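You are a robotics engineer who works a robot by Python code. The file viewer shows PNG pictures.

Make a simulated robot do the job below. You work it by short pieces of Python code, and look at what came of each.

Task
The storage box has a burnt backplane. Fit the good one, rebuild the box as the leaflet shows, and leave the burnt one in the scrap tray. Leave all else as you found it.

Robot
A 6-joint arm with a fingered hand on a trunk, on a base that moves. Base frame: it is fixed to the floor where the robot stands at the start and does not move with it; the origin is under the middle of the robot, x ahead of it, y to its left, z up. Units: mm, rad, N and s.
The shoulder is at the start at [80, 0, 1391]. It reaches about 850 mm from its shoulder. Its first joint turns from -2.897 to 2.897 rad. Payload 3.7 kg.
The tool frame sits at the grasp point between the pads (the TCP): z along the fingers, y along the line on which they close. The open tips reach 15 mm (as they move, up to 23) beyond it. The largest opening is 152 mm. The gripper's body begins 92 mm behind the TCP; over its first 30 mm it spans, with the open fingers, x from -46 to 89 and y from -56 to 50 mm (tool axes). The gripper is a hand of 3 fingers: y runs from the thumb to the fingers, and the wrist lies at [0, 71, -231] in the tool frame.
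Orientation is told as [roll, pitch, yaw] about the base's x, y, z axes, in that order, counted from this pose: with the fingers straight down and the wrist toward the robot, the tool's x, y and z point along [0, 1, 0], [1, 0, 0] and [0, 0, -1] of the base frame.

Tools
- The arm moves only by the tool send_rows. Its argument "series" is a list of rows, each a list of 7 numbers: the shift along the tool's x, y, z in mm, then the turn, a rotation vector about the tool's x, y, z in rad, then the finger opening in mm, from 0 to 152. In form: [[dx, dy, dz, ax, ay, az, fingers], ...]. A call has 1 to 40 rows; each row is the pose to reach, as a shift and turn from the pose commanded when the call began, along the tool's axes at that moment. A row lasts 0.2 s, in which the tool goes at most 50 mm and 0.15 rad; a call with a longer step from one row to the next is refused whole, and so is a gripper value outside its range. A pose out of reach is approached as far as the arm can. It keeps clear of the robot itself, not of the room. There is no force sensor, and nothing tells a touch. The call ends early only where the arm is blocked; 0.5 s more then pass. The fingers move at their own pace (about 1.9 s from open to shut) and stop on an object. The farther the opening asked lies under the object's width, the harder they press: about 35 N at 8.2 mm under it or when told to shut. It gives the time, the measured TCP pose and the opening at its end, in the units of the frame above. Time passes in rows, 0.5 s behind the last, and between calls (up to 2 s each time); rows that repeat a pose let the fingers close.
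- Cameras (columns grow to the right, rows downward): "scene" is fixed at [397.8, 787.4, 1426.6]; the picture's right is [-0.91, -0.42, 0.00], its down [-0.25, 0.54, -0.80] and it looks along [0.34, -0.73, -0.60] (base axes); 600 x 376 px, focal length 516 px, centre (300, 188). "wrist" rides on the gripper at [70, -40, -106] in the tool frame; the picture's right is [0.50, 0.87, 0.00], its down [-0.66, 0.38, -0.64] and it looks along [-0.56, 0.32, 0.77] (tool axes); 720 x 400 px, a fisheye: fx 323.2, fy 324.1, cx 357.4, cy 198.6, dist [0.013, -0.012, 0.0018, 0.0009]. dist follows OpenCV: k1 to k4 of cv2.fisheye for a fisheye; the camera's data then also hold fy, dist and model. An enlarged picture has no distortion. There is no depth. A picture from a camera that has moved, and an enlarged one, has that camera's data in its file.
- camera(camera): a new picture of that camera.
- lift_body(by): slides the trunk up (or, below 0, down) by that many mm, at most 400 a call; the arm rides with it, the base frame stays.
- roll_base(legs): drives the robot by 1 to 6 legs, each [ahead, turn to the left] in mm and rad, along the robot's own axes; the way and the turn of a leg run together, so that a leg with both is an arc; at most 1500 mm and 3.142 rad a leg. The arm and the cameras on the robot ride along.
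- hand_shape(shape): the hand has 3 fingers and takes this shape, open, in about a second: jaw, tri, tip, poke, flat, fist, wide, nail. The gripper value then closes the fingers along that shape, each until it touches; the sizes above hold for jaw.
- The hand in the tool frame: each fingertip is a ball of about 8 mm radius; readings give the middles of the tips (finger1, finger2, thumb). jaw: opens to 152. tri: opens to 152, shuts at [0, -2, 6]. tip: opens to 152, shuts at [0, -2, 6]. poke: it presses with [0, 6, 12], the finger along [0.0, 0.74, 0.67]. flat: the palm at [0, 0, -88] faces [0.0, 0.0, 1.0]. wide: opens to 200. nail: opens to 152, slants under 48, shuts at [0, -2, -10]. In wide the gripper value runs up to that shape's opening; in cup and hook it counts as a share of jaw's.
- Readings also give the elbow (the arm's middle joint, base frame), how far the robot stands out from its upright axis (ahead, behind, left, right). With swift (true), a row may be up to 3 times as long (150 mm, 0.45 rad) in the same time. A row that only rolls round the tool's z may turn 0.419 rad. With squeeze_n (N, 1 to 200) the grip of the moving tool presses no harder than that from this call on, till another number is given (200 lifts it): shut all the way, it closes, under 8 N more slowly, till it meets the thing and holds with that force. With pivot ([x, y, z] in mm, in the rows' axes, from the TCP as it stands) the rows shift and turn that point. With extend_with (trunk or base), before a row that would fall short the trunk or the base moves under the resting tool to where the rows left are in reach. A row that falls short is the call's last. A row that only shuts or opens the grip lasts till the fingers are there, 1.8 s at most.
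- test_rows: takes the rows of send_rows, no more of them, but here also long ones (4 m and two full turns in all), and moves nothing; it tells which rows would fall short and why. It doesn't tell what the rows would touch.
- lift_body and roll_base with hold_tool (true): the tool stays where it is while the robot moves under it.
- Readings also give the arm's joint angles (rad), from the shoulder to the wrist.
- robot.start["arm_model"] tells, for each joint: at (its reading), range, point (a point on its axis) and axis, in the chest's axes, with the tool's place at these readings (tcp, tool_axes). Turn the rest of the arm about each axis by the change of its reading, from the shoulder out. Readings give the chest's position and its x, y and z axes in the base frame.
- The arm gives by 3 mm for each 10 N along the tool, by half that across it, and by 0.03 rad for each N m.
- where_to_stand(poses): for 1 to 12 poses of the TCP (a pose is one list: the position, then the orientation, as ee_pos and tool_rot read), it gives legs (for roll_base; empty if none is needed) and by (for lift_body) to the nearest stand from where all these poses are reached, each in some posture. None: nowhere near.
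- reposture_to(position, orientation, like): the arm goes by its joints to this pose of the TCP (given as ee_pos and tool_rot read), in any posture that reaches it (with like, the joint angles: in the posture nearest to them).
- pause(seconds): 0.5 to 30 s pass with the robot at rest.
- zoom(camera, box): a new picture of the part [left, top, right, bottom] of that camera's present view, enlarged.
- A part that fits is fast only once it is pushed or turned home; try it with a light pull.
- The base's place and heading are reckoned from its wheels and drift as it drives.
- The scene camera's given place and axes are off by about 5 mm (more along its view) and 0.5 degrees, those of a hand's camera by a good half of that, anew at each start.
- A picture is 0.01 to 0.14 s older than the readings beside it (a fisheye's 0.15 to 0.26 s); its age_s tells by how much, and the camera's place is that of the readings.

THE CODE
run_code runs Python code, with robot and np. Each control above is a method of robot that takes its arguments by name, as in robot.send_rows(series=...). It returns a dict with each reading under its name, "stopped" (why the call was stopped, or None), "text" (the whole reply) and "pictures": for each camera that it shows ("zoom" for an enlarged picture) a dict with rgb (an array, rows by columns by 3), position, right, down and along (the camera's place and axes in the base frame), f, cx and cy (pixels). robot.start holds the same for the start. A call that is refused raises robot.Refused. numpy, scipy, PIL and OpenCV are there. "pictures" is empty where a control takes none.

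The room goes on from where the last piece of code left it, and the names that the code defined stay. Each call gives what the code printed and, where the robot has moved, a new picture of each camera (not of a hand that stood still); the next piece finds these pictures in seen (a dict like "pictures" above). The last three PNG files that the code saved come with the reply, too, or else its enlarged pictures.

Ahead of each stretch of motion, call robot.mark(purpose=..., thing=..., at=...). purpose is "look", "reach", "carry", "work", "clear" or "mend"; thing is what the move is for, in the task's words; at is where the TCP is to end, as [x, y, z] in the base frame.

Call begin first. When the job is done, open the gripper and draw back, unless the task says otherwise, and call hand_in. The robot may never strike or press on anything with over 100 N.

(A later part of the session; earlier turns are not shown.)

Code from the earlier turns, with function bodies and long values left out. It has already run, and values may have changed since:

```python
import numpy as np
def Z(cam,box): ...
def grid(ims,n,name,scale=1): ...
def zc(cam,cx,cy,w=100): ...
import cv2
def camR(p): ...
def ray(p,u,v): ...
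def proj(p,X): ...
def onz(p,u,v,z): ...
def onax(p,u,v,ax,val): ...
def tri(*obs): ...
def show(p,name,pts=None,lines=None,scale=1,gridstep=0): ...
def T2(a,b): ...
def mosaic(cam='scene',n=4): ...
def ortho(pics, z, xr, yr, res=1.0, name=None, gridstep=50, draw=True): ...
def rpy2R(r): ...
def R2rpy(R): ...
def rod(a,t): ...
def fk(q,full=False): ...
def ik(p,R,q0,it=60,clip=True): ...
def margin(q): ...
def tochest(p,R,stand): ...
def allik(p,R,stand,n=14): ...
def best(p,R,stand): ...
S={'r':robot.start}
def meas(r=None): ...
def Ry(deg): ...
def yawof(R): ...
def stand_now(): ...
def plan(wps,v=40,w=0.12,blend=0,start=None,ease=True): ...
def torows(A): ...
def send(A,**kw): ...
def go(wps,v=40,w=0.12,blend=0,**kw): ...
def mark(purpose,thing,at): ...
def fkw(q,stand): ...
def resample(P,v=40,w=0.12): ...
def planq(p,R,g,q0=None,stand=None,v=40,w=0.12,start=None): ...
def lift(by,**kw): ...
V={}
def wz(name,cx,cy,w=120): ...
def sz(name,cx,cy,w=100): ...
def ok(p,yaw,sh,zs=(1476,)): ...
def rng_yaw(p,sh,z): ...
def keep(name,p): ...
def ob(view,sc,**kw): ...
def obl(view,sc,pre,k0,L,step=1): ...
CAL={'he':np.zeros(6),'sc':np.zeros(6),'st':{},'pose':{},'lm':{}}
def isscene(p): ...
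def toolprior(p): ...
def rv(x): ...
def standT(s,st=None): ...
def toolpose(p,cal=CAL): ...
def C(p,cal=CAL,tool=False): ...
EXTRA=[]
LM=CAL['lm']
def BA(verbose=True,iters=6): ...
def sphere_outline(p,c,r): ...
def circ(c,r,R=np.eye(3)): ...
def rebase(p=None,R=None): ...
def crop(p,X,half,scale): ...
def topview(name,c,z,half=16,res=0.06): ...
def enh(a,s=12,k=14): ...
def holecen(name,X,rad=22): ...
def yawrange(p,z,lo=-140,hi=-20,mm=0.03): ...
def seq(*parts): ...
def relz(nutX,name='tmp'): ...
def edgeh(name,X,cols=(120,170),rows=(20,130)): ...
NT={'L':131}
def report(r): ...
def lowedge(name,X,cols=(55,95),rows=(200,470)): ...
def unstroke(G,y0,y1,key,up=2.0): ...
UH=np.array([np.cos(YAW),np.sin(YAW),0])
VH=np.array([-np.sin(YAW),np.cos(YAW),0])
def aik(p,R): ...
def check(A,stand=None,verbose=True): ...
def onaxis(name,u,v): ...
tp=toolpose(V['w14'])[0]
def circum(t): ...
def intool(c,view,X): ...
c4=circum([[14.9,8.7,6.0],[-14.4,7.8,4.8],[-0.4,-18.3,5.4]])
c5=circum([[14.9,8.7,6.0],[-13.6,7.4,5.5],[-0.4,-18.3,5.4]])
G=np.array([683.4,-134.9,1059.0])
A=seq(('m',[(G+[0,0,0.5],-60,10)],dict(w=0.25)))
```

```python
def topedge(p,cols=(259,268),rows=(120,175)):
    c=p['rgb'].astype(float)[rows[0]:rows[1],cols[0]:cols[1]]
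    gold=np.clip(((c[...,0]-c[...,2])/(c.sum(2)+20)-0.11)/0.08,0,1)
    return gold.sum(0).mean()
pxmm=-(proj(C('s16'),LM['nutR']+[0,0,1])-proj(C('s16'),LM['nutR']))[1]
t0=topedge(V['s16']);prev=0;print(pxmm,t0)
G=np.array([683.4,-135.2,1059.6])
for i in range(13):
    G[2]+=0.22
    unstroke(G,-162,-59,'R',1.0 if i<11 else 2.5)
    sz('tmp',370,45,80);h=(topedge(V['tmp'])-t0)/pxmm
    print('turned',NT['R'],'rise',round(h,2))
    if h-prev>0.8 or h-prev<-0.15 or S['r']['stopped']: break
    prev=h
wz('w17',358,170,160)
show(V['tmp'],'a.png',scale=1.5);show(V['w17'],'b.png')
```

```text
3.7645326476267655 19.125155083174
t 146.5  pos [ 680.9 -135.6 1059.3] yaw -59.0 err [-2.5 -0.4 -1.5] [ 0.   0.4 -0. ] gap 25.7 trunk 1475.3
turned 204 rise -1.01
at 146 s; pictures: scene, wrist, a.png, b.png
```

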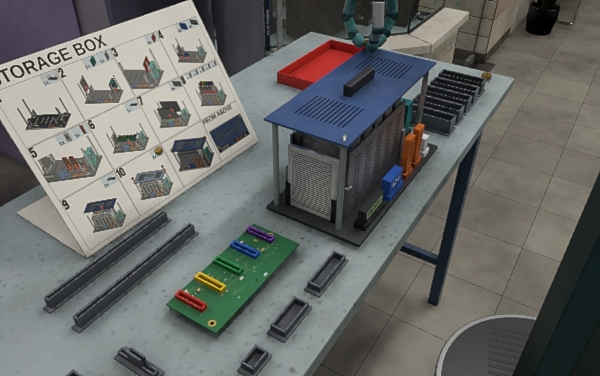

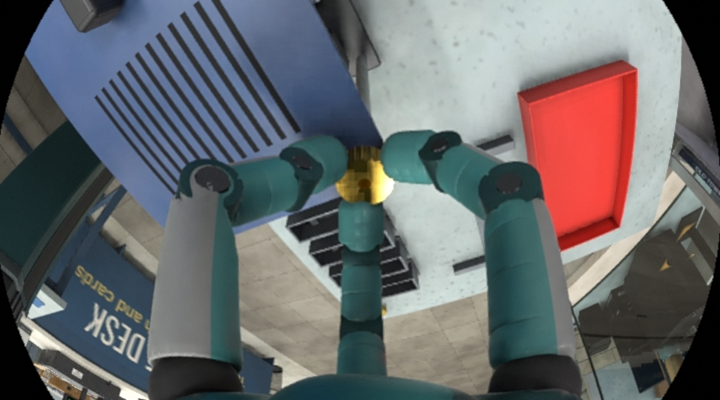

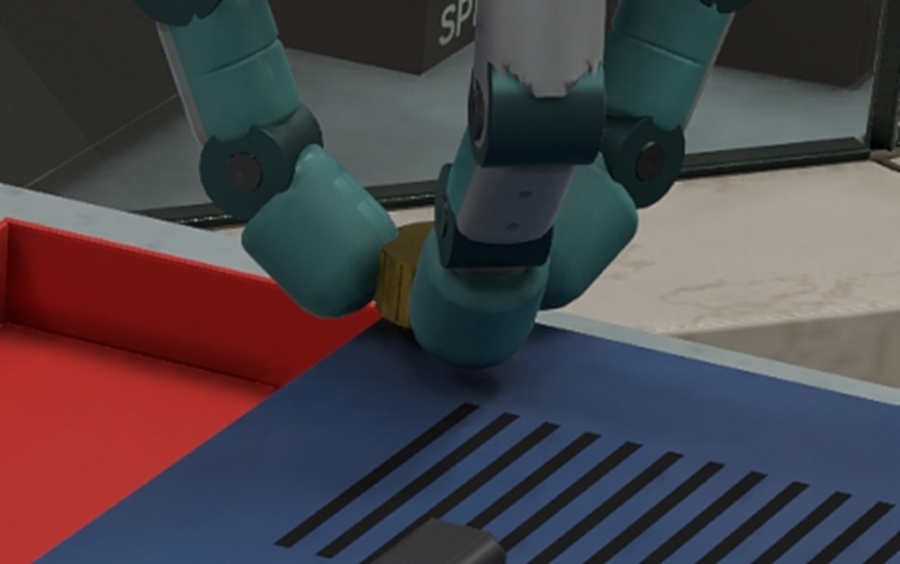

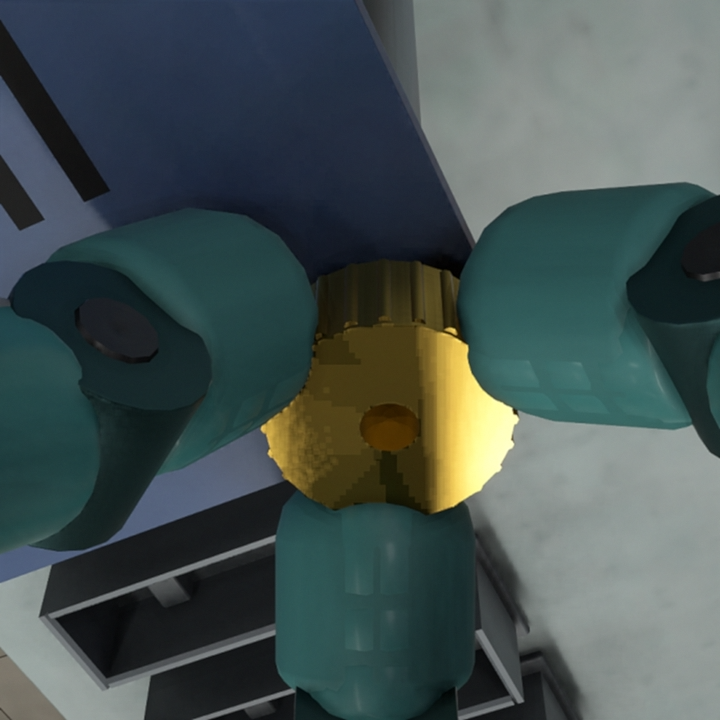

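```python
def botedge(p,cols=(259,269),rows=(175,235)):
    c=p['rgb'].astype(float)[rows[0]:rows[1],cols[0]:cols[1]]
    gold=np.clip(((c[...,1]-c[...,2])/(c.sum(2)+20)-0.02)/0.08,0,1)
    return gold.sum(0).mean()
b0=botedge(V['s14']);print([(b0-botedge(V[k]))/pxmm for k in ('s16','tmp')])
prev=(b0-botedge(V['tmp']))/pxmm
G=np.array([682.7,-135.8,1060.0])
for i in range(13):
    G[2]+=0.22
    unstroke(G,-162,-59,'R',1.0 if NT['R']<1250 else 2.5)
    sz('tmp',370,45,80);h=(b0-botedge(V['tmp']))/pxmm
    print('turned',NT['R'],'rise',round(h,2))
    if h-prev>0.8 or h-prev<-0.25 or S['r']['stopped']: break
    prev=h
wz('w17',358,170,160)
show(V['tmp'],'a.png',scale=1.5);show(V['w17'],'b.png')
```

```text
[np.float64(-0.07031090175712033), np.float64(-0.010739859423889001)]
t 152.1  pos [ 680.8 -134.6 1056.5] yaw -58.9 err [-1.9  1.2 -4.7] [-0.1  0.2  0.1] gap 24.6 trunk 1474.6
turned 307 rise 0.23
t 157.5  pos [ 681.8 -136.  1058.4] yaw -58.7 err [-0.9 -0.2 -3. ] [0.3 0.  0.3] gap 25.2 trunk 1473.5
turned 410 rise 0.43
t 162.9  pos [ 681.6 -136.  1058.9] yaw -58.8 err [-1.1 -0.2 -2.8] [0.3 0.3 0.2] gap 24.7 trunk 1473.5
turned 513 rise 0.73
t 168.1  pos [ 682.  -136.2 1058.9] yaw -59.0 err [-0.7 -0.4 -3. ] [0.3 0.1 0. ] gap 26.0 trunk 1473.5
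turned 616 rise 0.97
t 173.3  pos [ 681.1 -136.2 1058.9] yaw -59.1 err [-1.6 -0.4 -3.2] [ 0.2  0.2 -0.1] gap 23.8 trunk 1473.5
turned 719 rise 1.19
t 178.7  pos [ 683.1 -134.3 1058.9] yaw -58.8 err [ 0.4  1.5 -3.4] [0.2 0.3 0.2] gap 23.3 trunk 1473.5
turned 822 rise 1.49
t 184.1  pos [ 682.1 -136.1 1060.1] yaw -58.9 err [-0.6 -0.3 -2.4] [0.3 0.1 0.1] gap 24.0 trunk 1473.5
turned 925 rise 1.79
t 189.4  pos [ 682.6 -136.1 1060.4] yaw -59.0 err [-0.1 -0.3 -2.4] [0.2 0.3 0. ] gap 23.7 trunk 1473.5
turned 1028 rise 2.05
t 194.7  pos [ 682.5 -136.6 1060. ] yaw -58.8 err [-0.2 -0.8 -3. ] [ 0.1 -0.1  0.2] gap 26.7 trunk 1474.5
turned 1131 rise 2.33
t 200.0  pos [ 681.  -135.1 1061.1] yaw -59.2 err [-1.7  0.7 -2.1] [ 0.1  0.2 -0.2] gap 25.1 trunk 1474.4
turned 1234 rise 2.66
t 205.5  pos [ 680.6 -135.4 1061.8] yaw -59.0 err [-2.1  0.4 -1.6] [0.1 0.3 0. ] gap 24.5 trunk 1474.4
turned 1337 rise 2.91
t 210.6  pos [ 681.7 -135.3 1061.5] yaw -59.0 err [-1.   0.5 -3.6] [ 0.2  0.2 -0. ] gap 25.6 trunk 1474.5
turned 1440 rise 3.31
t 215.9  pos [ 682.2 -135.  1063.5] yaw -59.0 err [-0.5  0.8 -1.9] [-0.1 -0.3 -0. ] gap 26.4 trunk 1473.8
turned 1543 rise 7.56
at 216 s; pictures: scene, wrist, a.png, b.png
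```

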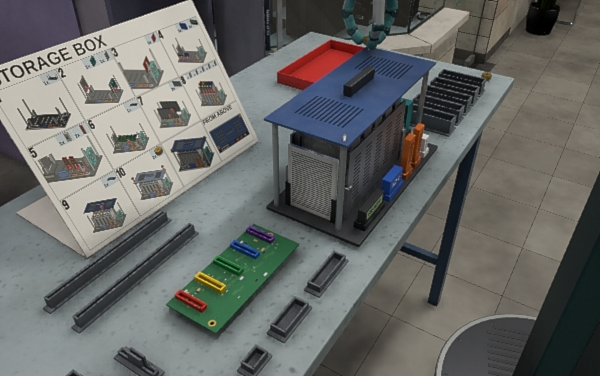

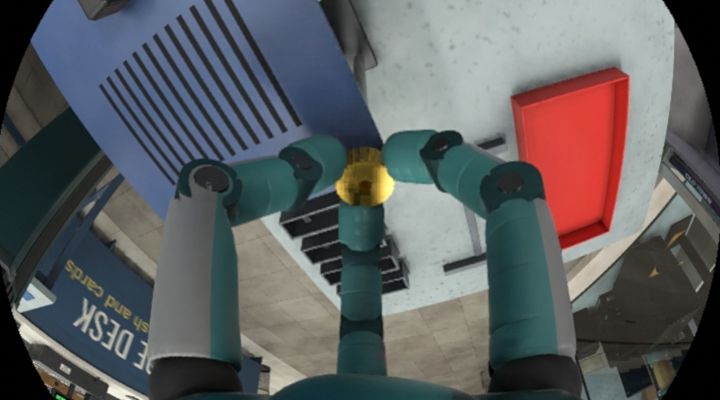

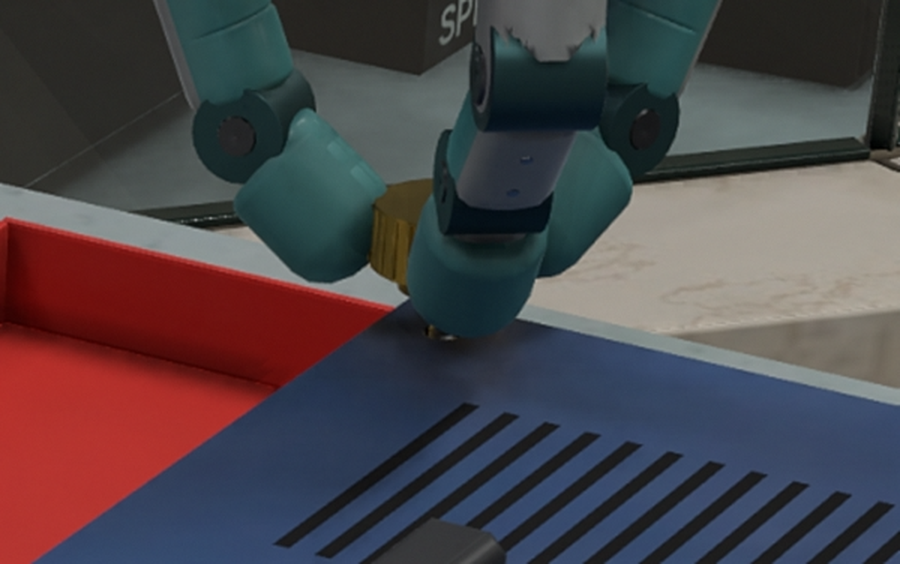

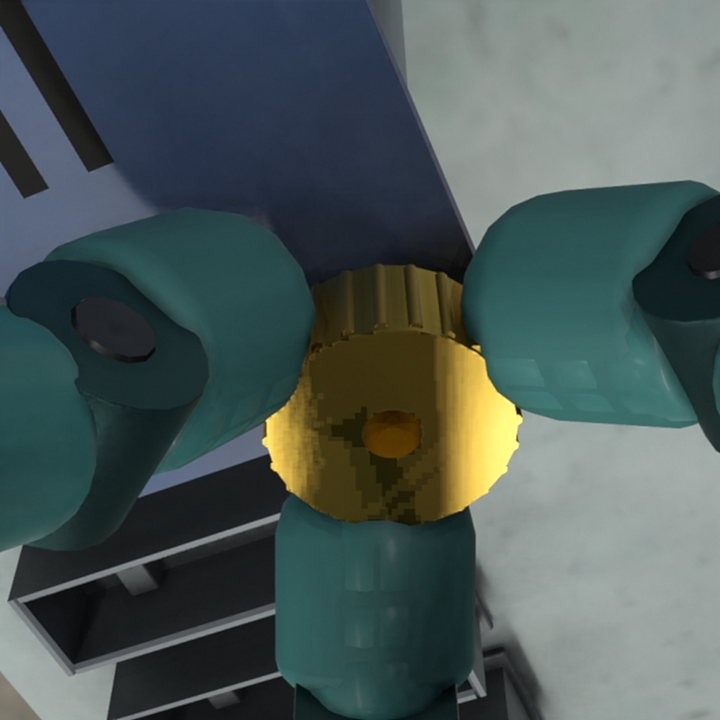

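```python
p1=S['cmd'][0]+[0,0,25]
N2=np.array([562,-530,876.6])
A=seq(('m',[(p1,-62)],dict(v=12)),('m',[([660,-260,1080],-95),([575,-500,985],-150),(N2+[0,0,45],-160),(N2+[0,0,10],-160)],dict(blend=1.0,v=40)),('m',[(N2,)],dict(v=4)))
if check(A):
    mark('carry','far lid nut',N2);send(A)
    print(S['r']['fingertips'])
    show(wz('w18',358,150,200),'a.png',scale=1.2)
```

```text
rows 26 min margin -9.00 at 23 max joint step 0.21
at 216 s; pictures: none, as the robot has not moved
```

```python
A=seq(('m',[(p1,-62)],dict(v=12)),('m',[([660,-260,1080],-95),([575,-500,990],-150),(N2+[0,0,66],-160)],dict(blend=1.0,v=40)))
if check(A):
    mark('carry','far lid nut',N2);send(A)
    lift(-56)
    print(S['r']['fingertips'])
    show(wz('w18',358,150,200),'a.png',scale=1.2)
```

```text
rows 21 min margin -0.05 at 4 max joint step 0.11
at 216 s; pictures: none, as the robot has not moved
```

```python
A=seq(('m',[(p1,-78)],dict(v=12)),('m',[([660,-260,1080],-115),([575,-500,990],-155),(N2+[0,0,66],-160)],dict(blend=1.0,v=40)))
if check(A):
    mark('carry','far lid nut',N2);send(A)
    lift(-56)
    print(S['r']['fingertips'])
    show(wz('w18',358,150,200),'a.png',scale=1.2)
```

```text
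rows 20 min margin 0.01 at 0 max joint step 0.14
at 216 s; pictures: none, as the robot has not moved
```

```python
mark('carry','far lid nut',N2);send(A)
lift(-56)
print(S['r']['fingertips'])
show(wz('w18',358,150,200),'a.png',scale=1.2)
```

```text
t 220.4  pos [ 562.3 -528.5  941.1] yaw -159.9 err [ 0.3  1.5 -1.5] [-0.2 -0.1  0.1] gap 26.3 trunk 1473.8
t 221.7  pos [ 562.9 -528.1  884.9] yaw -159.9 err [ 0.9  1.9 -1.7] [-0.2 -0.1  0.1] gap 26.3 trunk 1421.5
[[16.4, 9.4, 5.3], [-14.9, 9.0, 4.1], [-0.3, -16.6, 3.9]]
at 222 s; pictures: scene, wrist, a.png
```

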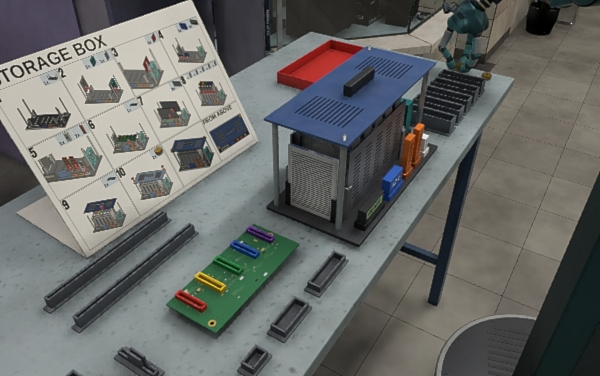

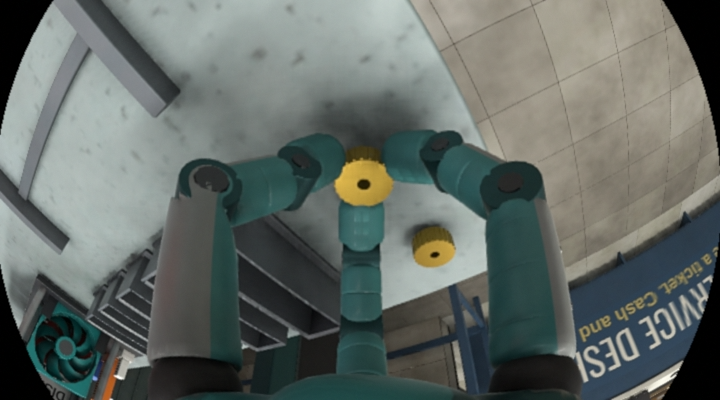

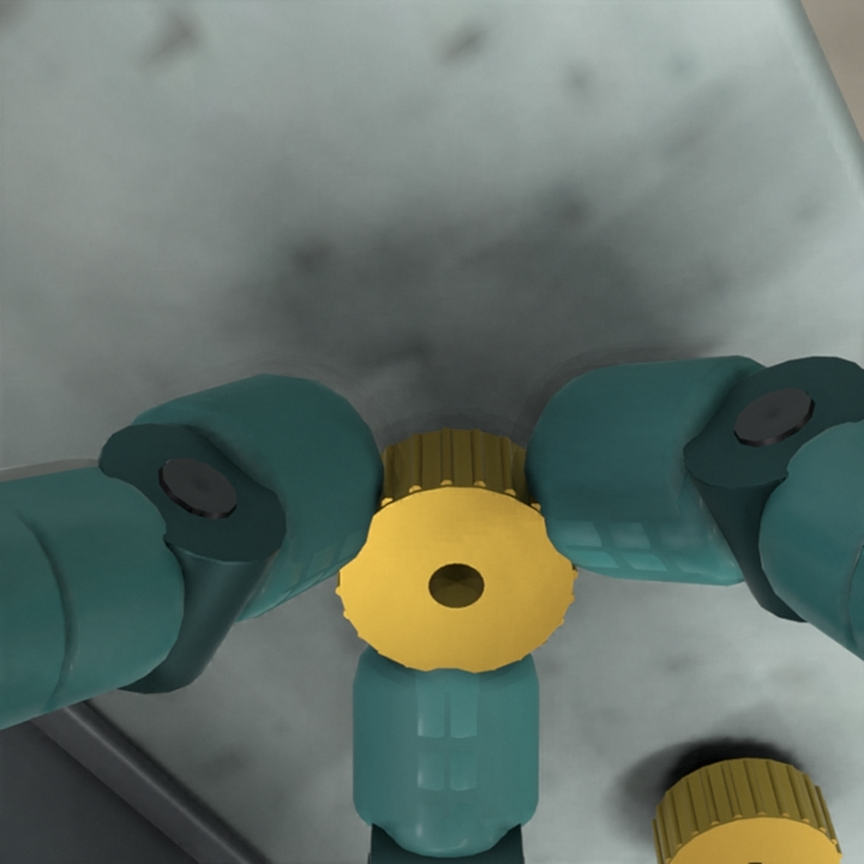

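```python
show(wz('w18n',434,250,70),'a.png')
show(wz('w18r',140,90,130),'b.png',scale=1.3);print(V['w18r']['f'])
keep('w18full',robot.camera(camera='wrist')['pictures']['wrist'])
dz=884.9-875.6
send(seq(('m',[(S['cmd'][0]-[0,0,dz],)],dict(v=4)),('g',40)))
N2=meas()[0]
show(V['s13'],'c.png')
```

```text
897.3
t 223.8  pos [ 562.2 -527.5  876.2] yaw -159.9 err [ 0.2  2.5 -1.1] [-0.2 -0.1  0.1] gap 39.0 trunk 1421.4
at 224 s; pictures: scene, wrist, a.png, b.png, c.png
```

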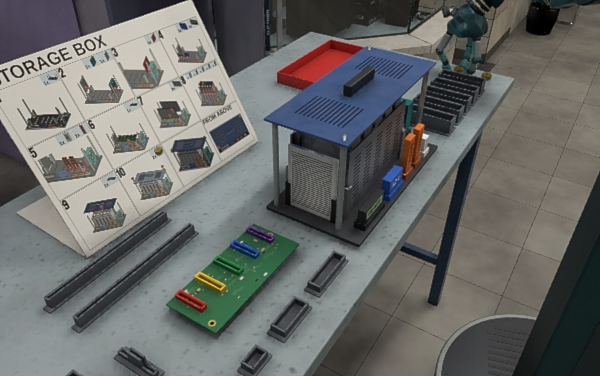

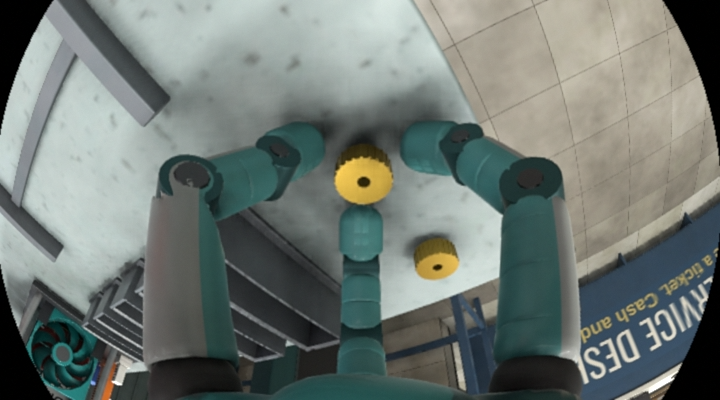

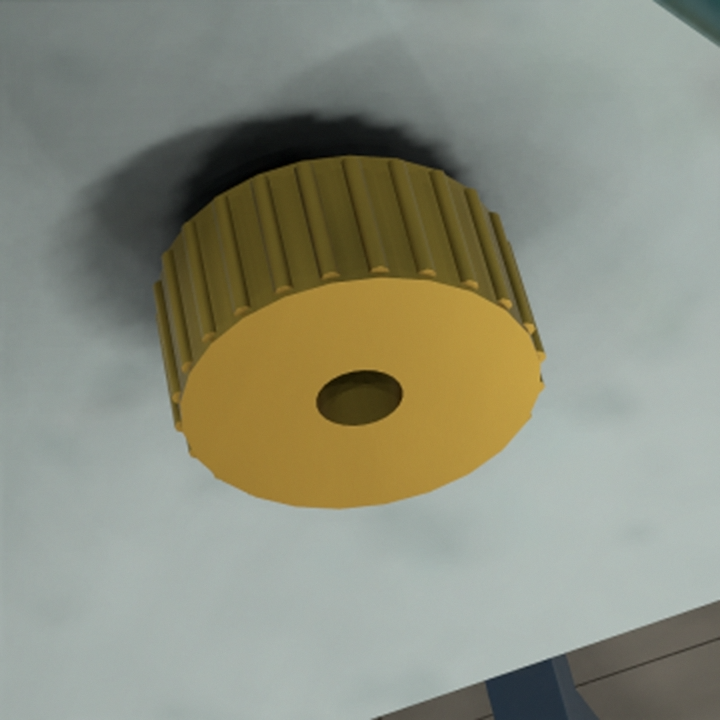

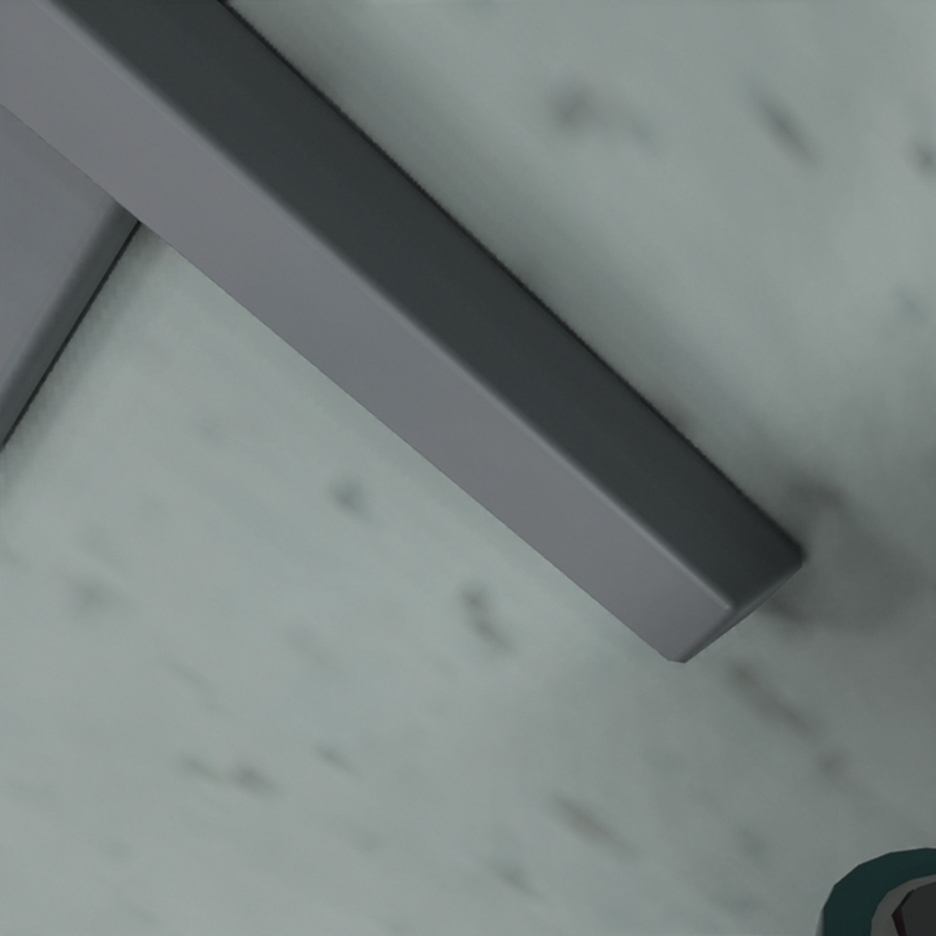

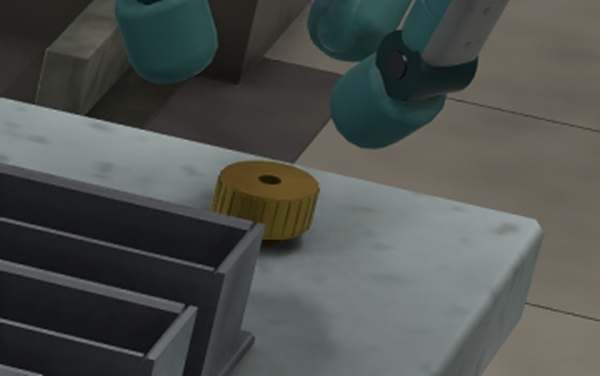

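```python
ob('w18n',1,N1=(360,398));ob('w13',1,N1=(373,395));ob('s13',1,N1=(270,180))
BA(verbose=False);print(LM['N1'],LM['nutL'],LM['nutR'])
p=C('s14l');a=onz(p,240/2,648/2,1042);b=onax(p,242/2,528/2,1,a[1]);print('handle',a,b,onz(p,146/2,632/2,1042),onz(p,482/2,452/2,1042))
p=C('w18r');a=onz(p,806/1.3,558/1.3,860.5);print('bar',a,onax(p,731/1.3,612/1.3,1,a[1]))
p=C('w1b');print(onz(p,357,225,860.5),onz(p,394,555,860.5))
ortho([C('w18full')],875,(600,850),(-560,-220),0.5,'a.png',50)
LC=(LM['nutL']+LM['nutR'])/2;print(LC,np.linalg.norm(LM['nutL']-LM['nutR']),(LM['nutL']-LM['nutR'])@UH,(LM['nutL']-LM['nutR'])@VH)
d=LM['Q0']-LM['L1'];print(np.degrees(np.arctan2(*(LM['Q11']-LM['Q0'])[[1,0]])),np.degrees(np.arctan2(*(LM['Q1']-LM['L1'])[[0,1]]*[1,-1])))
for z in (1420,1350,1300,1270): print(z,[round(best([715,-390,zz],Ry(-126.3),stand_now()[:3]+(z,))[1],2) for zz in (900,950,1000,1090)],round(best([641,32,1060],Ry(-126.3),stand_now()[:3]+(z,))[1],2),round(best([641,32,1095],Ry(-126.3),stand_now()[:3]+(z,))[1],2))
```

```text
[ 491.13 -524.43  874.5 ] [ 599.29  199.14 1056.13] [ 683.54 -134.83 1057.1 ]
handle [ 638.38   71.48 1042.  ] [ 639.48   71.48 1061.28] [ 652.95   73.01 1042.  ] [ 629.39  -10.58 1042.  ]
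bar [ 644.78 -488.05  860.5 ] [ 644.81 -488.05  876.14]
[ 788.73 -290.82  860.5 ] [ 766.93 -490.09  860.5 ]
[ 641.42   32.16 1056.61] 344.4349212355895 -120.3886671834307 322.7089196526187
-6.245222881054474 -6.317215041898703
1420 [-9, -9, np.float64(0.49), np.float64(0.31)] 0.31 0.28
1350 [-9, np.float64(0.5), np.float64(0.36), np.float64(0.19)] 0.25 0.2
1300 [np.float64(0.5), np.float64(0.36), np.float64(0.25), np.float64(0.12)] 0.17 0.11
1270 [np.float64(0.41), np.float64(0.29), np.float64(0.2), np.float64(0.09)] 0.11 0.05
at 224 s; pictures: a.png
```

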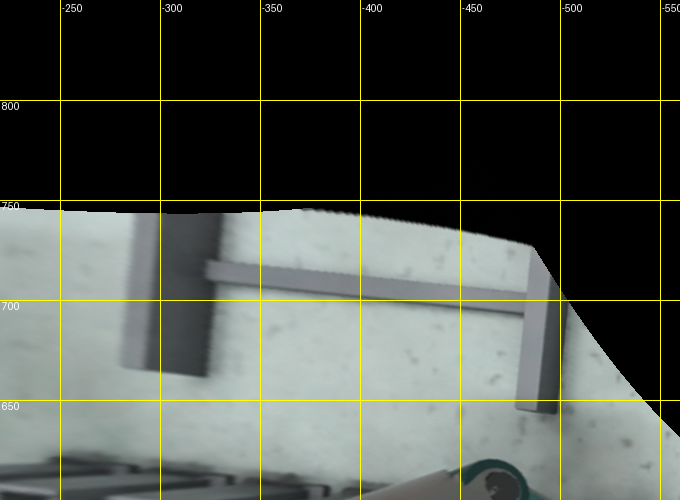

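```python
rebase(meas()[0])
YL=-126.3
GL=np.array([LC[0],LC[1],1059.8])+4.2*UH
mark('reach','lid',GL+[0,0,32])
A=seq(('m',[(S['cmd'][0]+[0,0,50],),([650,-330,1070],-140,44),([660,-100,1098],-130),(GL+[0,0,32],YL,44)],dict(blend=1.0,v=42)))
for a in A[:4]: print(a[0])
if check(A):
    send(A)
    show(wz('w19',358,170,260),'a.png',scale=1.5)
    show(sz('s19',358,75,90),'b.png',scale=1.5)
```

```text
[ 562.2  -527.5   893.74]
[ 566.27 -518.35  921.49]
[ 575.69 -497.15  948.03]
[ 588.78 -467.71  969.73]
rows 19 min margin 0.22 at 10 max joint step 0.14
t 228.1  pos [ 645.4   31.5 1091. ] yaw -126.3 err [-0.2 -0.2 -0.8] [ 0.1 -0.1  0. ] gap 41.4 trunk 1421.4
at 228 s; pictures: scene, wrist, a.png, b.png
```

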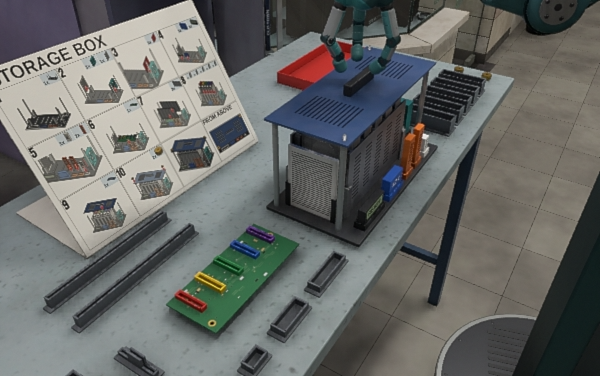

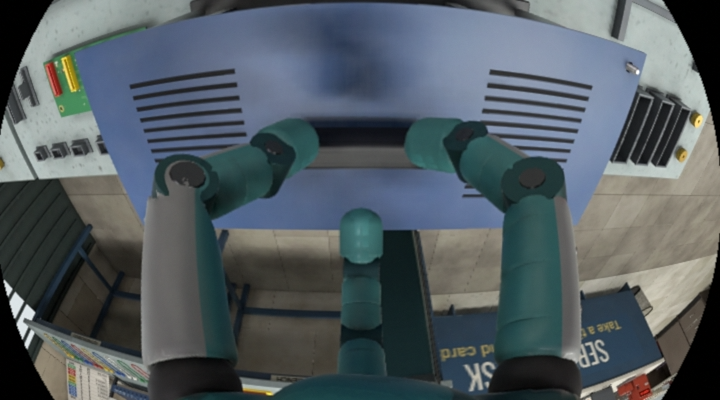

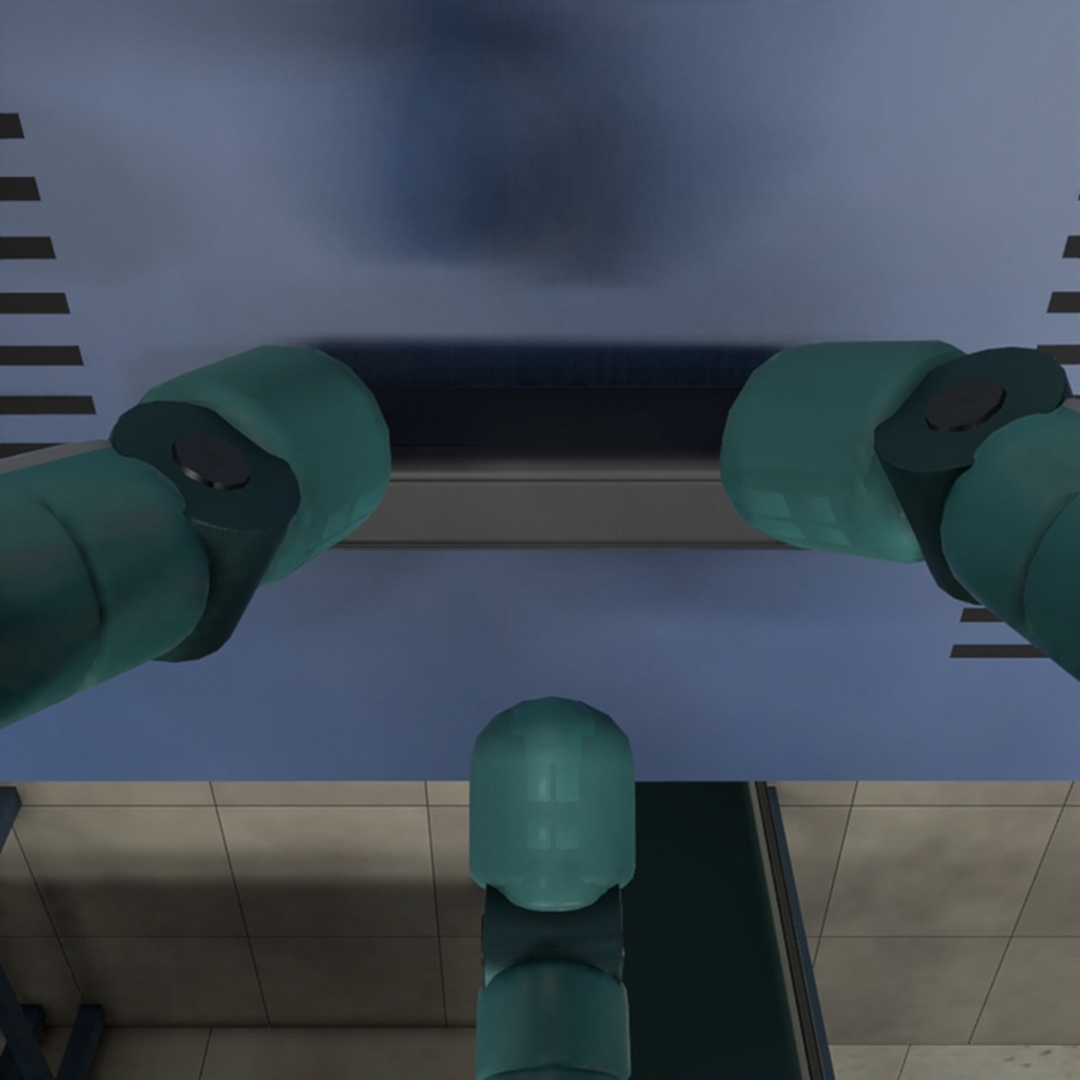

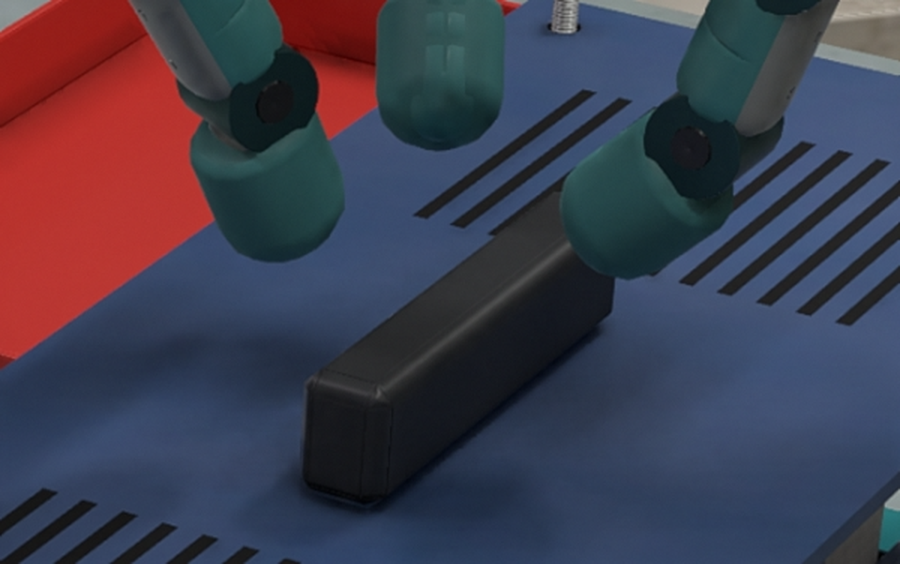

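```python
def patch(p,X,half,res,e1=None,e2=None):
    e1=UH if e1 is None else e1;e2=VH if e2 is None else e2
    s=np.arange(-half,half+1e-6,res);a,b=np.meshgrid(s,s)
    P=X+a.reshape(-1,1)*e1+b.reshape(-1,1)*e2
    uv=proj(p,P).astype(np.float32)-0.5;h,w=p['rgb'].shape[:2]
    ok=uv.min()>=0 and uv[:,0].max()<w-1 and uv[:,1].max()<h-1
    return cv2.remap(p['rgb'],uv[:,0].reshape(a.shape),uv[:,1].reshape(a.shape),cv2.INTER_LINEAR),ok
def gray(a): return a.astype(np.float32).mean(2)
def matchT(T,p,X,half,res,search):
    I,ok=patch(p,X,half+search,res)
    if not ok: return None
    m=cv2.matchTemplate(gray(I),T,cv2.TM_CCOEFF_NORMED);j,i=np.unravel_index(m.argmax(),m.shape)
    if min(i,j)<1 or i>m.shape[1]-2 or j>m.shape[0]-2: return None
    di=0.5*(m[j,i-1]-m[j,i+1])/(m[j,i-1]-2*m[j,i]+m[j,i+1]);dj=0.5*(m[j-1,i]-m[j+1,i])/(m[j-1,i]-2*m[j,i]+m[j+1,i])
    return X+((i+di)*res-search)*UH+((j+dj)*res-search)*VH,m.max()
def slotT(sign,half=3.5,res=0.1):
    s=np.arange(-half,half+1e-6,res);a,b=np.meshgrid(s,s)
    return cv2.GaussianBlur(np.where((np.abs(a)<1.35)&(b*sign<0),0,1).astype(np.float32),(0,0),2)
def slotpred(g,k):
    base={'L':LM['L1']-7.5*UH,'R':LM['R1']-7.5*UH,'M':LM['M0'],'Q':LM['Q0']}[g];return base+7.5*k*UH
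def autoslots(name,p=None,pred=slotpred,add=True,search=3):
    p=p or C(name);out={}
    for g,sg in (('L',1),('R',-1),('M',1),('Q',-1)):
        for k in range(12):
            r=matchT(slotT(sg),p,pred(g,k),3.5,0.1,search)
            if r and r[1]>0.93: out[g+str(k)]=proj(p,r[0])
    if add: ob(name,1,**out)
    return out
wz('w19L',215,115,150);wz('w19R',520,115,150);wz('w19s',625,68,50);sz('s19b',322,103,100)
for k in ('w19L','w19R','s19','s19b','s14l','w3slot','w14l','w2nut','w1nut','s2'): print(k,len(autoslots(k)),end='; ')
BA()
print(LM['L0'],LM['L11'],LM['Q0'],LM['Q11'],LM['nutL'],LM['nutR'])
tp=toolpose(V['w19'])[0];print(tp,S['cmd'][0])
show(V['w19s'],'a.png')
```

```text
w19L 7; w19R 12; s19 15; s19b 24; s14l 22; w3slot 16; w14l 19; w2nut 16; w1nut 13; s2 18; it 1 chi img 42.4 494 prior 71.6 he [ 0.13 -3.22 -0.16] [-0.03 -0.08 -0.18] sd [0.4  0.37 1.86] [0.05 0.06 0.06]
sc [-17.65   6.98  -4.12] [-0.42  0.29  1.13]
stands {0: ([-3.1, 11.8], 1.44)}
Traceback (most recent call last):
  File "code60", line 32, in <module>
    print(LM['L0'],LM['L11'],LM['Q0'],LM['Q11'],LM['nutL'],LM['nutR'])
                   ~~^^^^^^^
KeyError: 'L11'
at 228 s; pictures: 253_zoom.png, 254_zoom.png, 255_zoom.png
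```

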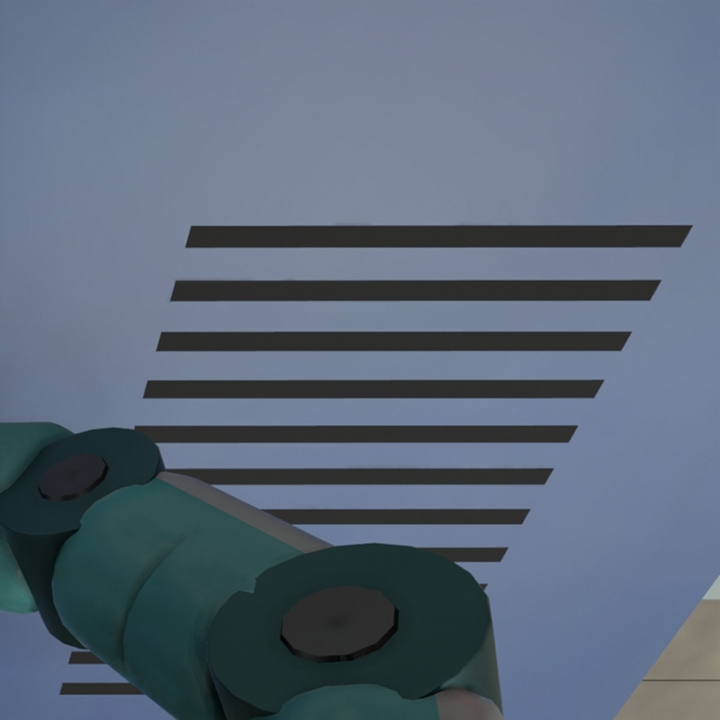

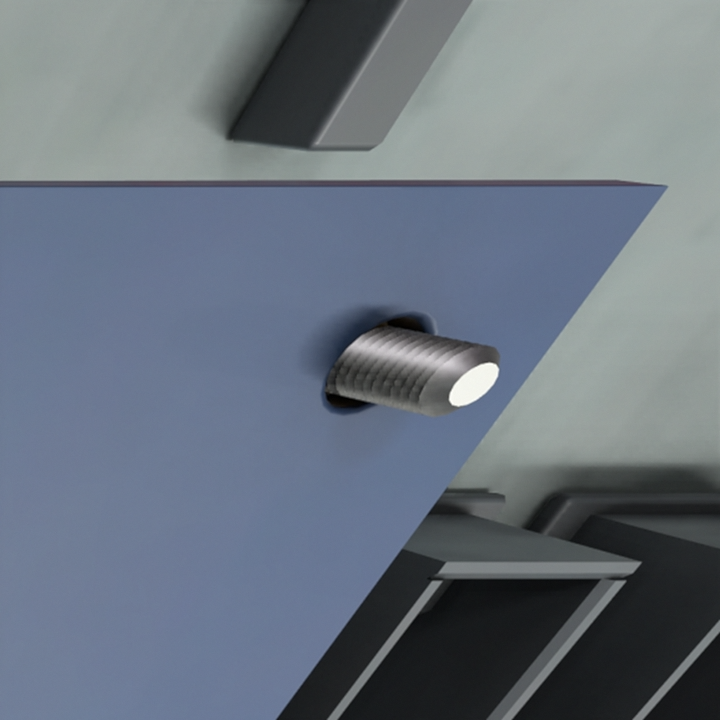

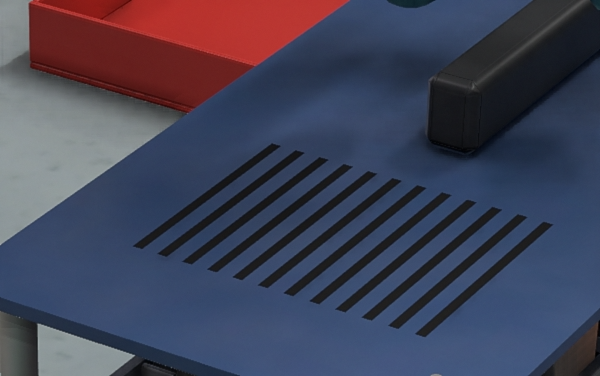

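```python
ob('w19s',1,studR=(474,385),lidBR=(668,186))
ob('s11stud',2,studL=(594,365))
show(sz('s19s',370,48,40),'a.png')
BA(verbose=False)
for k in ('L0','L10','Q0','Q11','nutL','nutR','lidBR','lidFL'): print(k,LM[k])
print(onax(C('s11stud'),297,182.5,1,LM['nutL'][1]),onax(C('w19s'),474,385,1,LM['nutR'][1]))
tp=toolpose(V['w19'])[0];print(tp,S['cmd'][0])
rebase(tp)
LC=(LM['nutL']+LM['nutR'])/2;GL=np.array([LC[0],LC[1],LM['Q0'][2]+18.5])+4.2*UH
mark('reach','lid',GL)
send(seq(('m',[(GL,YL,40)],dict(v=12)),('g',0)),squeeze_n=30)
print(S['r']['fingertips'])
show(wz('w20',358,170,260),'b.png',scale=1.2)
show(sz('s20',358,75,90),'c.png',scale=1.5)
```

```text
L0 [ 614.77  170.44 1042.12]
Traceback (most recent call last):
  File "code61", line 5, in <module>
    for k in ('L0','L10','Q0','Q11','nutL','nutR','lidBR','lidFL'): print(k,LM[k])
                                                                            ~~^^^
KeyError: 'L10'
at 228 s; pictures: a.png
```

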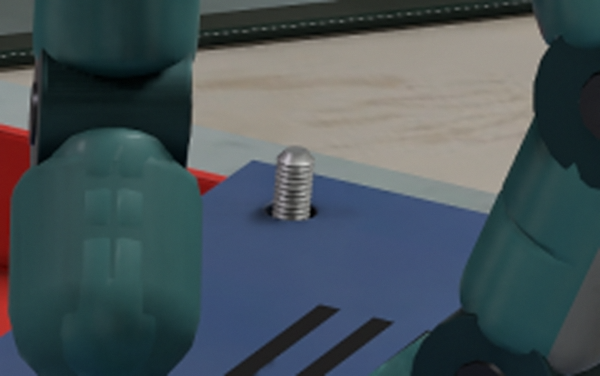

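```python
ob('s19s',1,studR=(295,150),lidBR=(254,160))
BA(verbose=False)
for k in ('L0','L9','Q0','Q11','nutL','nutR','lidBR','lidFL','studR'): print(k,LM.get(k))
print(onax(C('s11stud'),297,182.5,1,LM['nutL'][1]))
tp=toolpose(V['w19'])[0];print(tp,S['cmd'][0])
rebase(tp)
LC=(LM['nutL']+LM['nutR'])/2;GL=np.array([LC[0],LC[1],LM['Q0'][2]+18.5])+4.2*UH
mark('reach','lid',GL)
send(seq(('m',[(GL,YL,40)],dict(v=12)),('g',0)),squeeze_n=30)
print(S['r']['fingertips'])
show(wz('w20',358,170,260),'b.png',scale=1.2)
show(sz('s20',358,75,90),'c.png',scale=1.5)
```

```text
L0 [ 614.78  170.42 1042.04]
L9 [ 681.75  163.41 1042.34]
Q0 [ 585.67  -97.72 1042.32]
Q11 [ 667.64 -106.59 1042.31]
nutL [ 599.09  199.38 1056.86]
nutR [ 683.37 -135.67 1057.13]
lidBR [ 694.13 -150.51 1041.5 ]
lidFL [ 588.86  213.03 1041.34]
studR [ 683.65 -135.9  1049.95]
[ 599.1   199.38 1050.07]
[ 645.87   31.93 1090.97] [ 645.59   31.7  1091.8 ]
t 230.4  pos [ 646.    30.4 1060.7] yaw -126.3 err [ 0.6 -1.  -0.1] [0.1 0.  0. ] gap 21.4 trunk 1421.4
[[14.8, 9.7, 8.2], [-18.0, 11.4, 7.0], [0.4, -20.1, 7.1]]
at 231 s; pictures: scene, wrist, b.png, c.png
```

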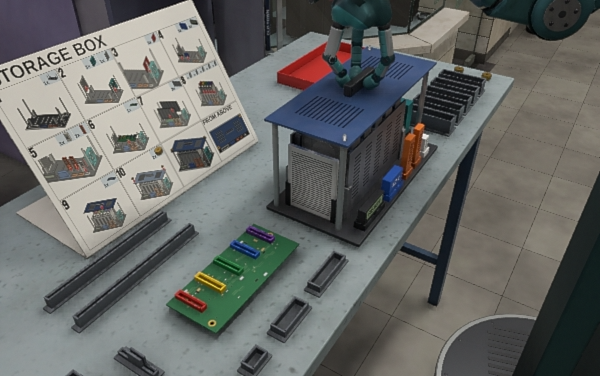

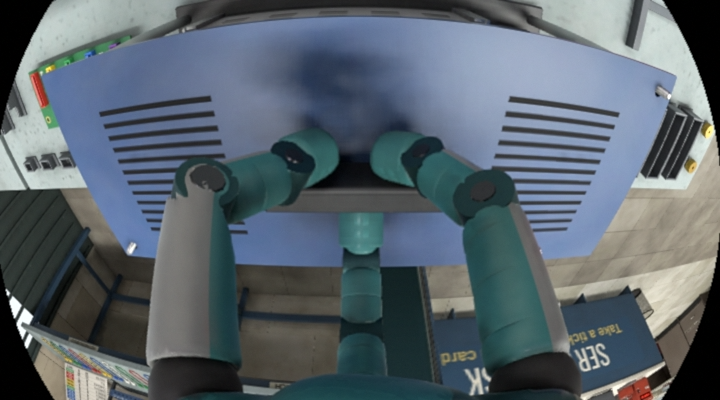

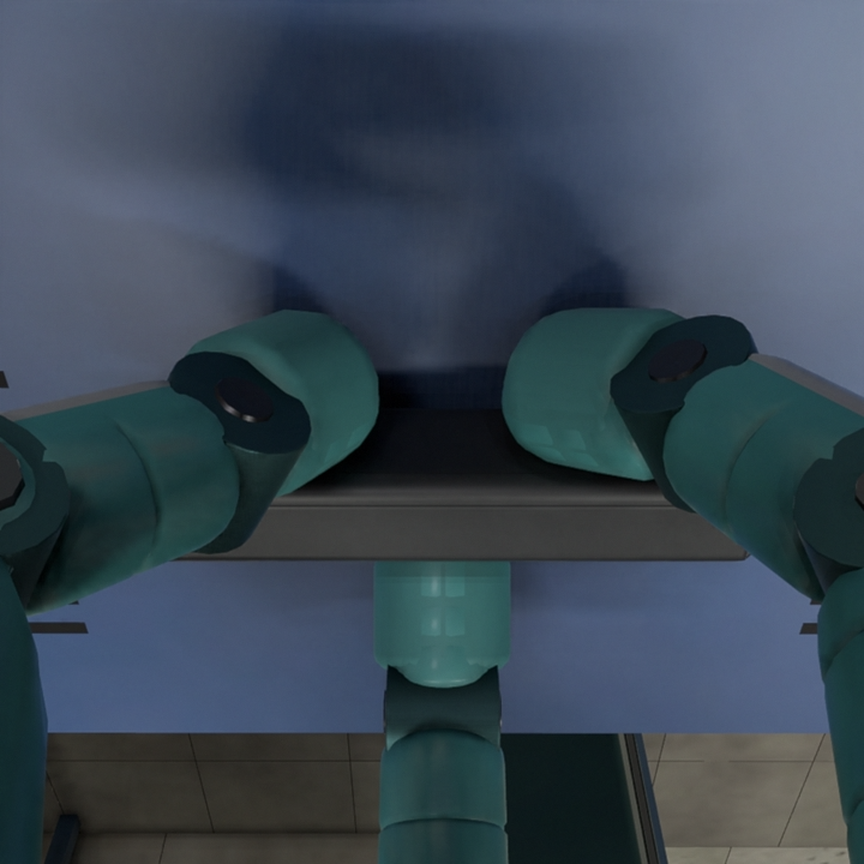

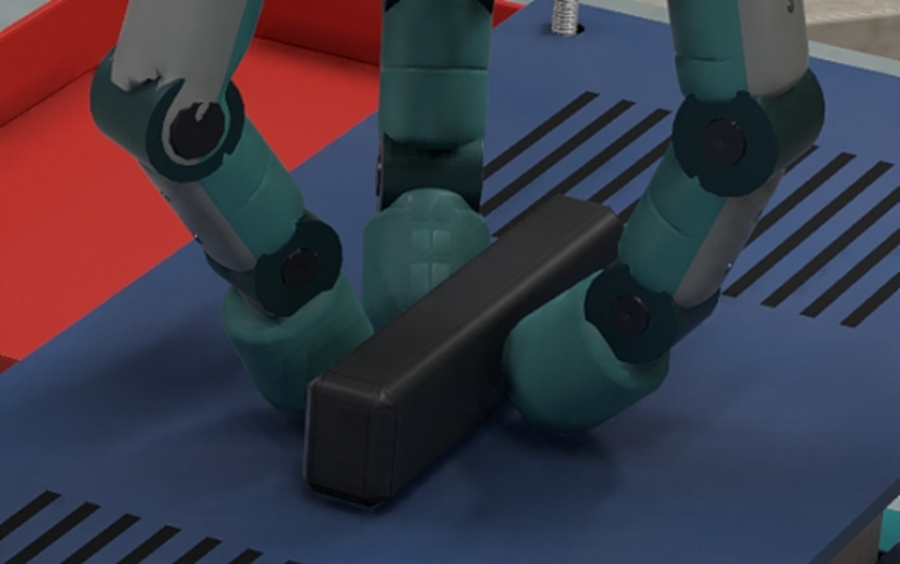

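```python
mark('carry','lid',GL+[0,0,30])
send(seq(('m',[(GL+[0,0,12],)],dict(v=4)),('m',[(GL+[0,0,32],)],dict(v=10))))
print(S['r']['fingertips'])
show(sz('s21',350,100,200),'c.png',scale=1.8)
```

```text
t 233.0  pos [ 649.1   26.1 1089.2] yaw -126.3 err [ 3.7 -5.3 -3.6] [0.1 0.  0. ] gap 15.5 trunk 1420.8
[[4.4, 3.2, 5.6], [-20.3, 11.0, 6.3], [0.3, -6.7, -0.7]]
at 233 s; pictures: scene, wrist, c.png
```

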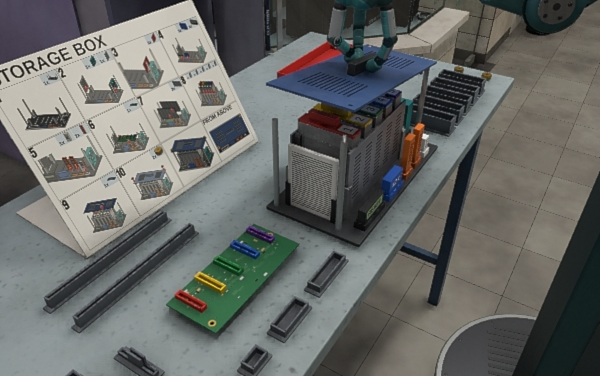

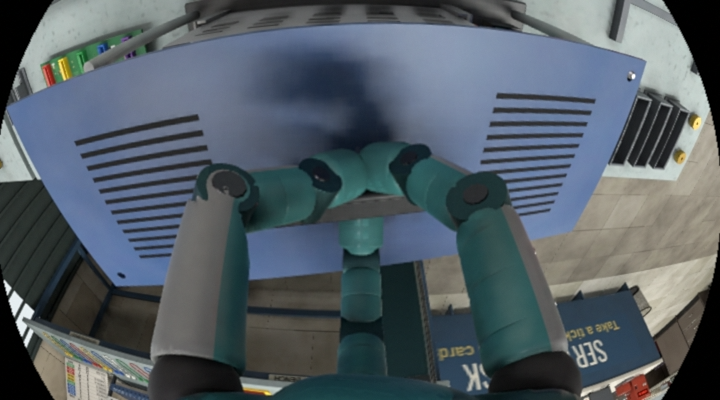

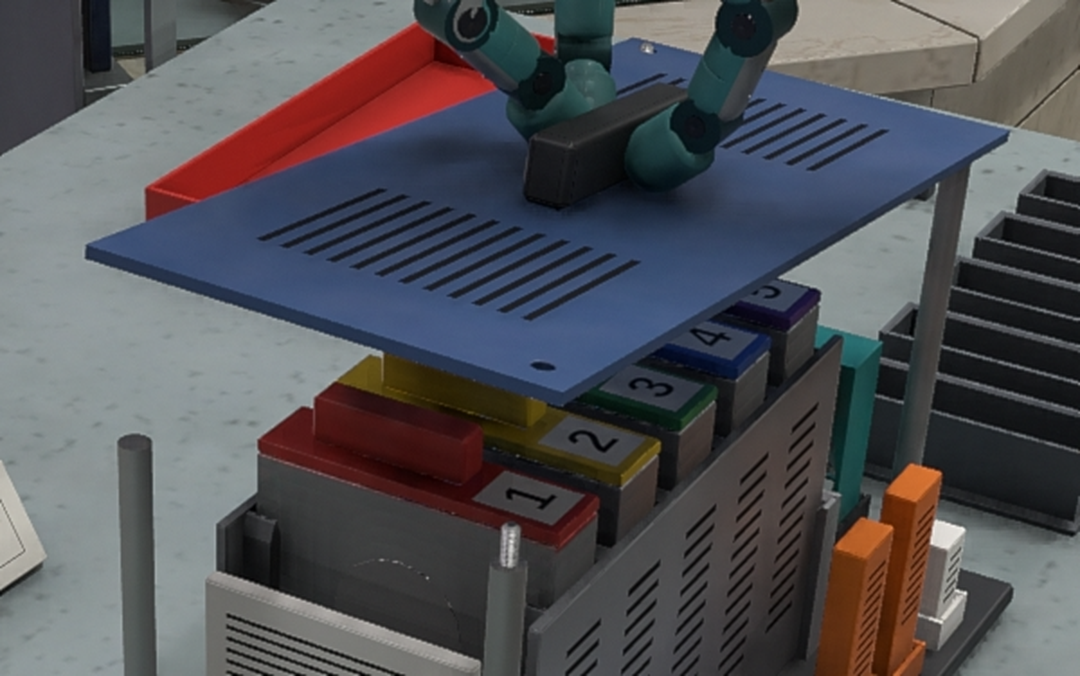

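```python
show(wz('w21',358,180,200),'a.png',scale=1.3)
show(sz('s21b',362,58,70),'b.png',scale=1.8)
wz('w21L',170,170,170);wz('w21R',540,140,150);wz('w21s',625,75,50);sz('s21L',322,85,100);sz('s21R',390,58,90)
show(V['w21s'],'c.png')
```

```text
at 233 s; pictures: a.png, b.png, c.png
```

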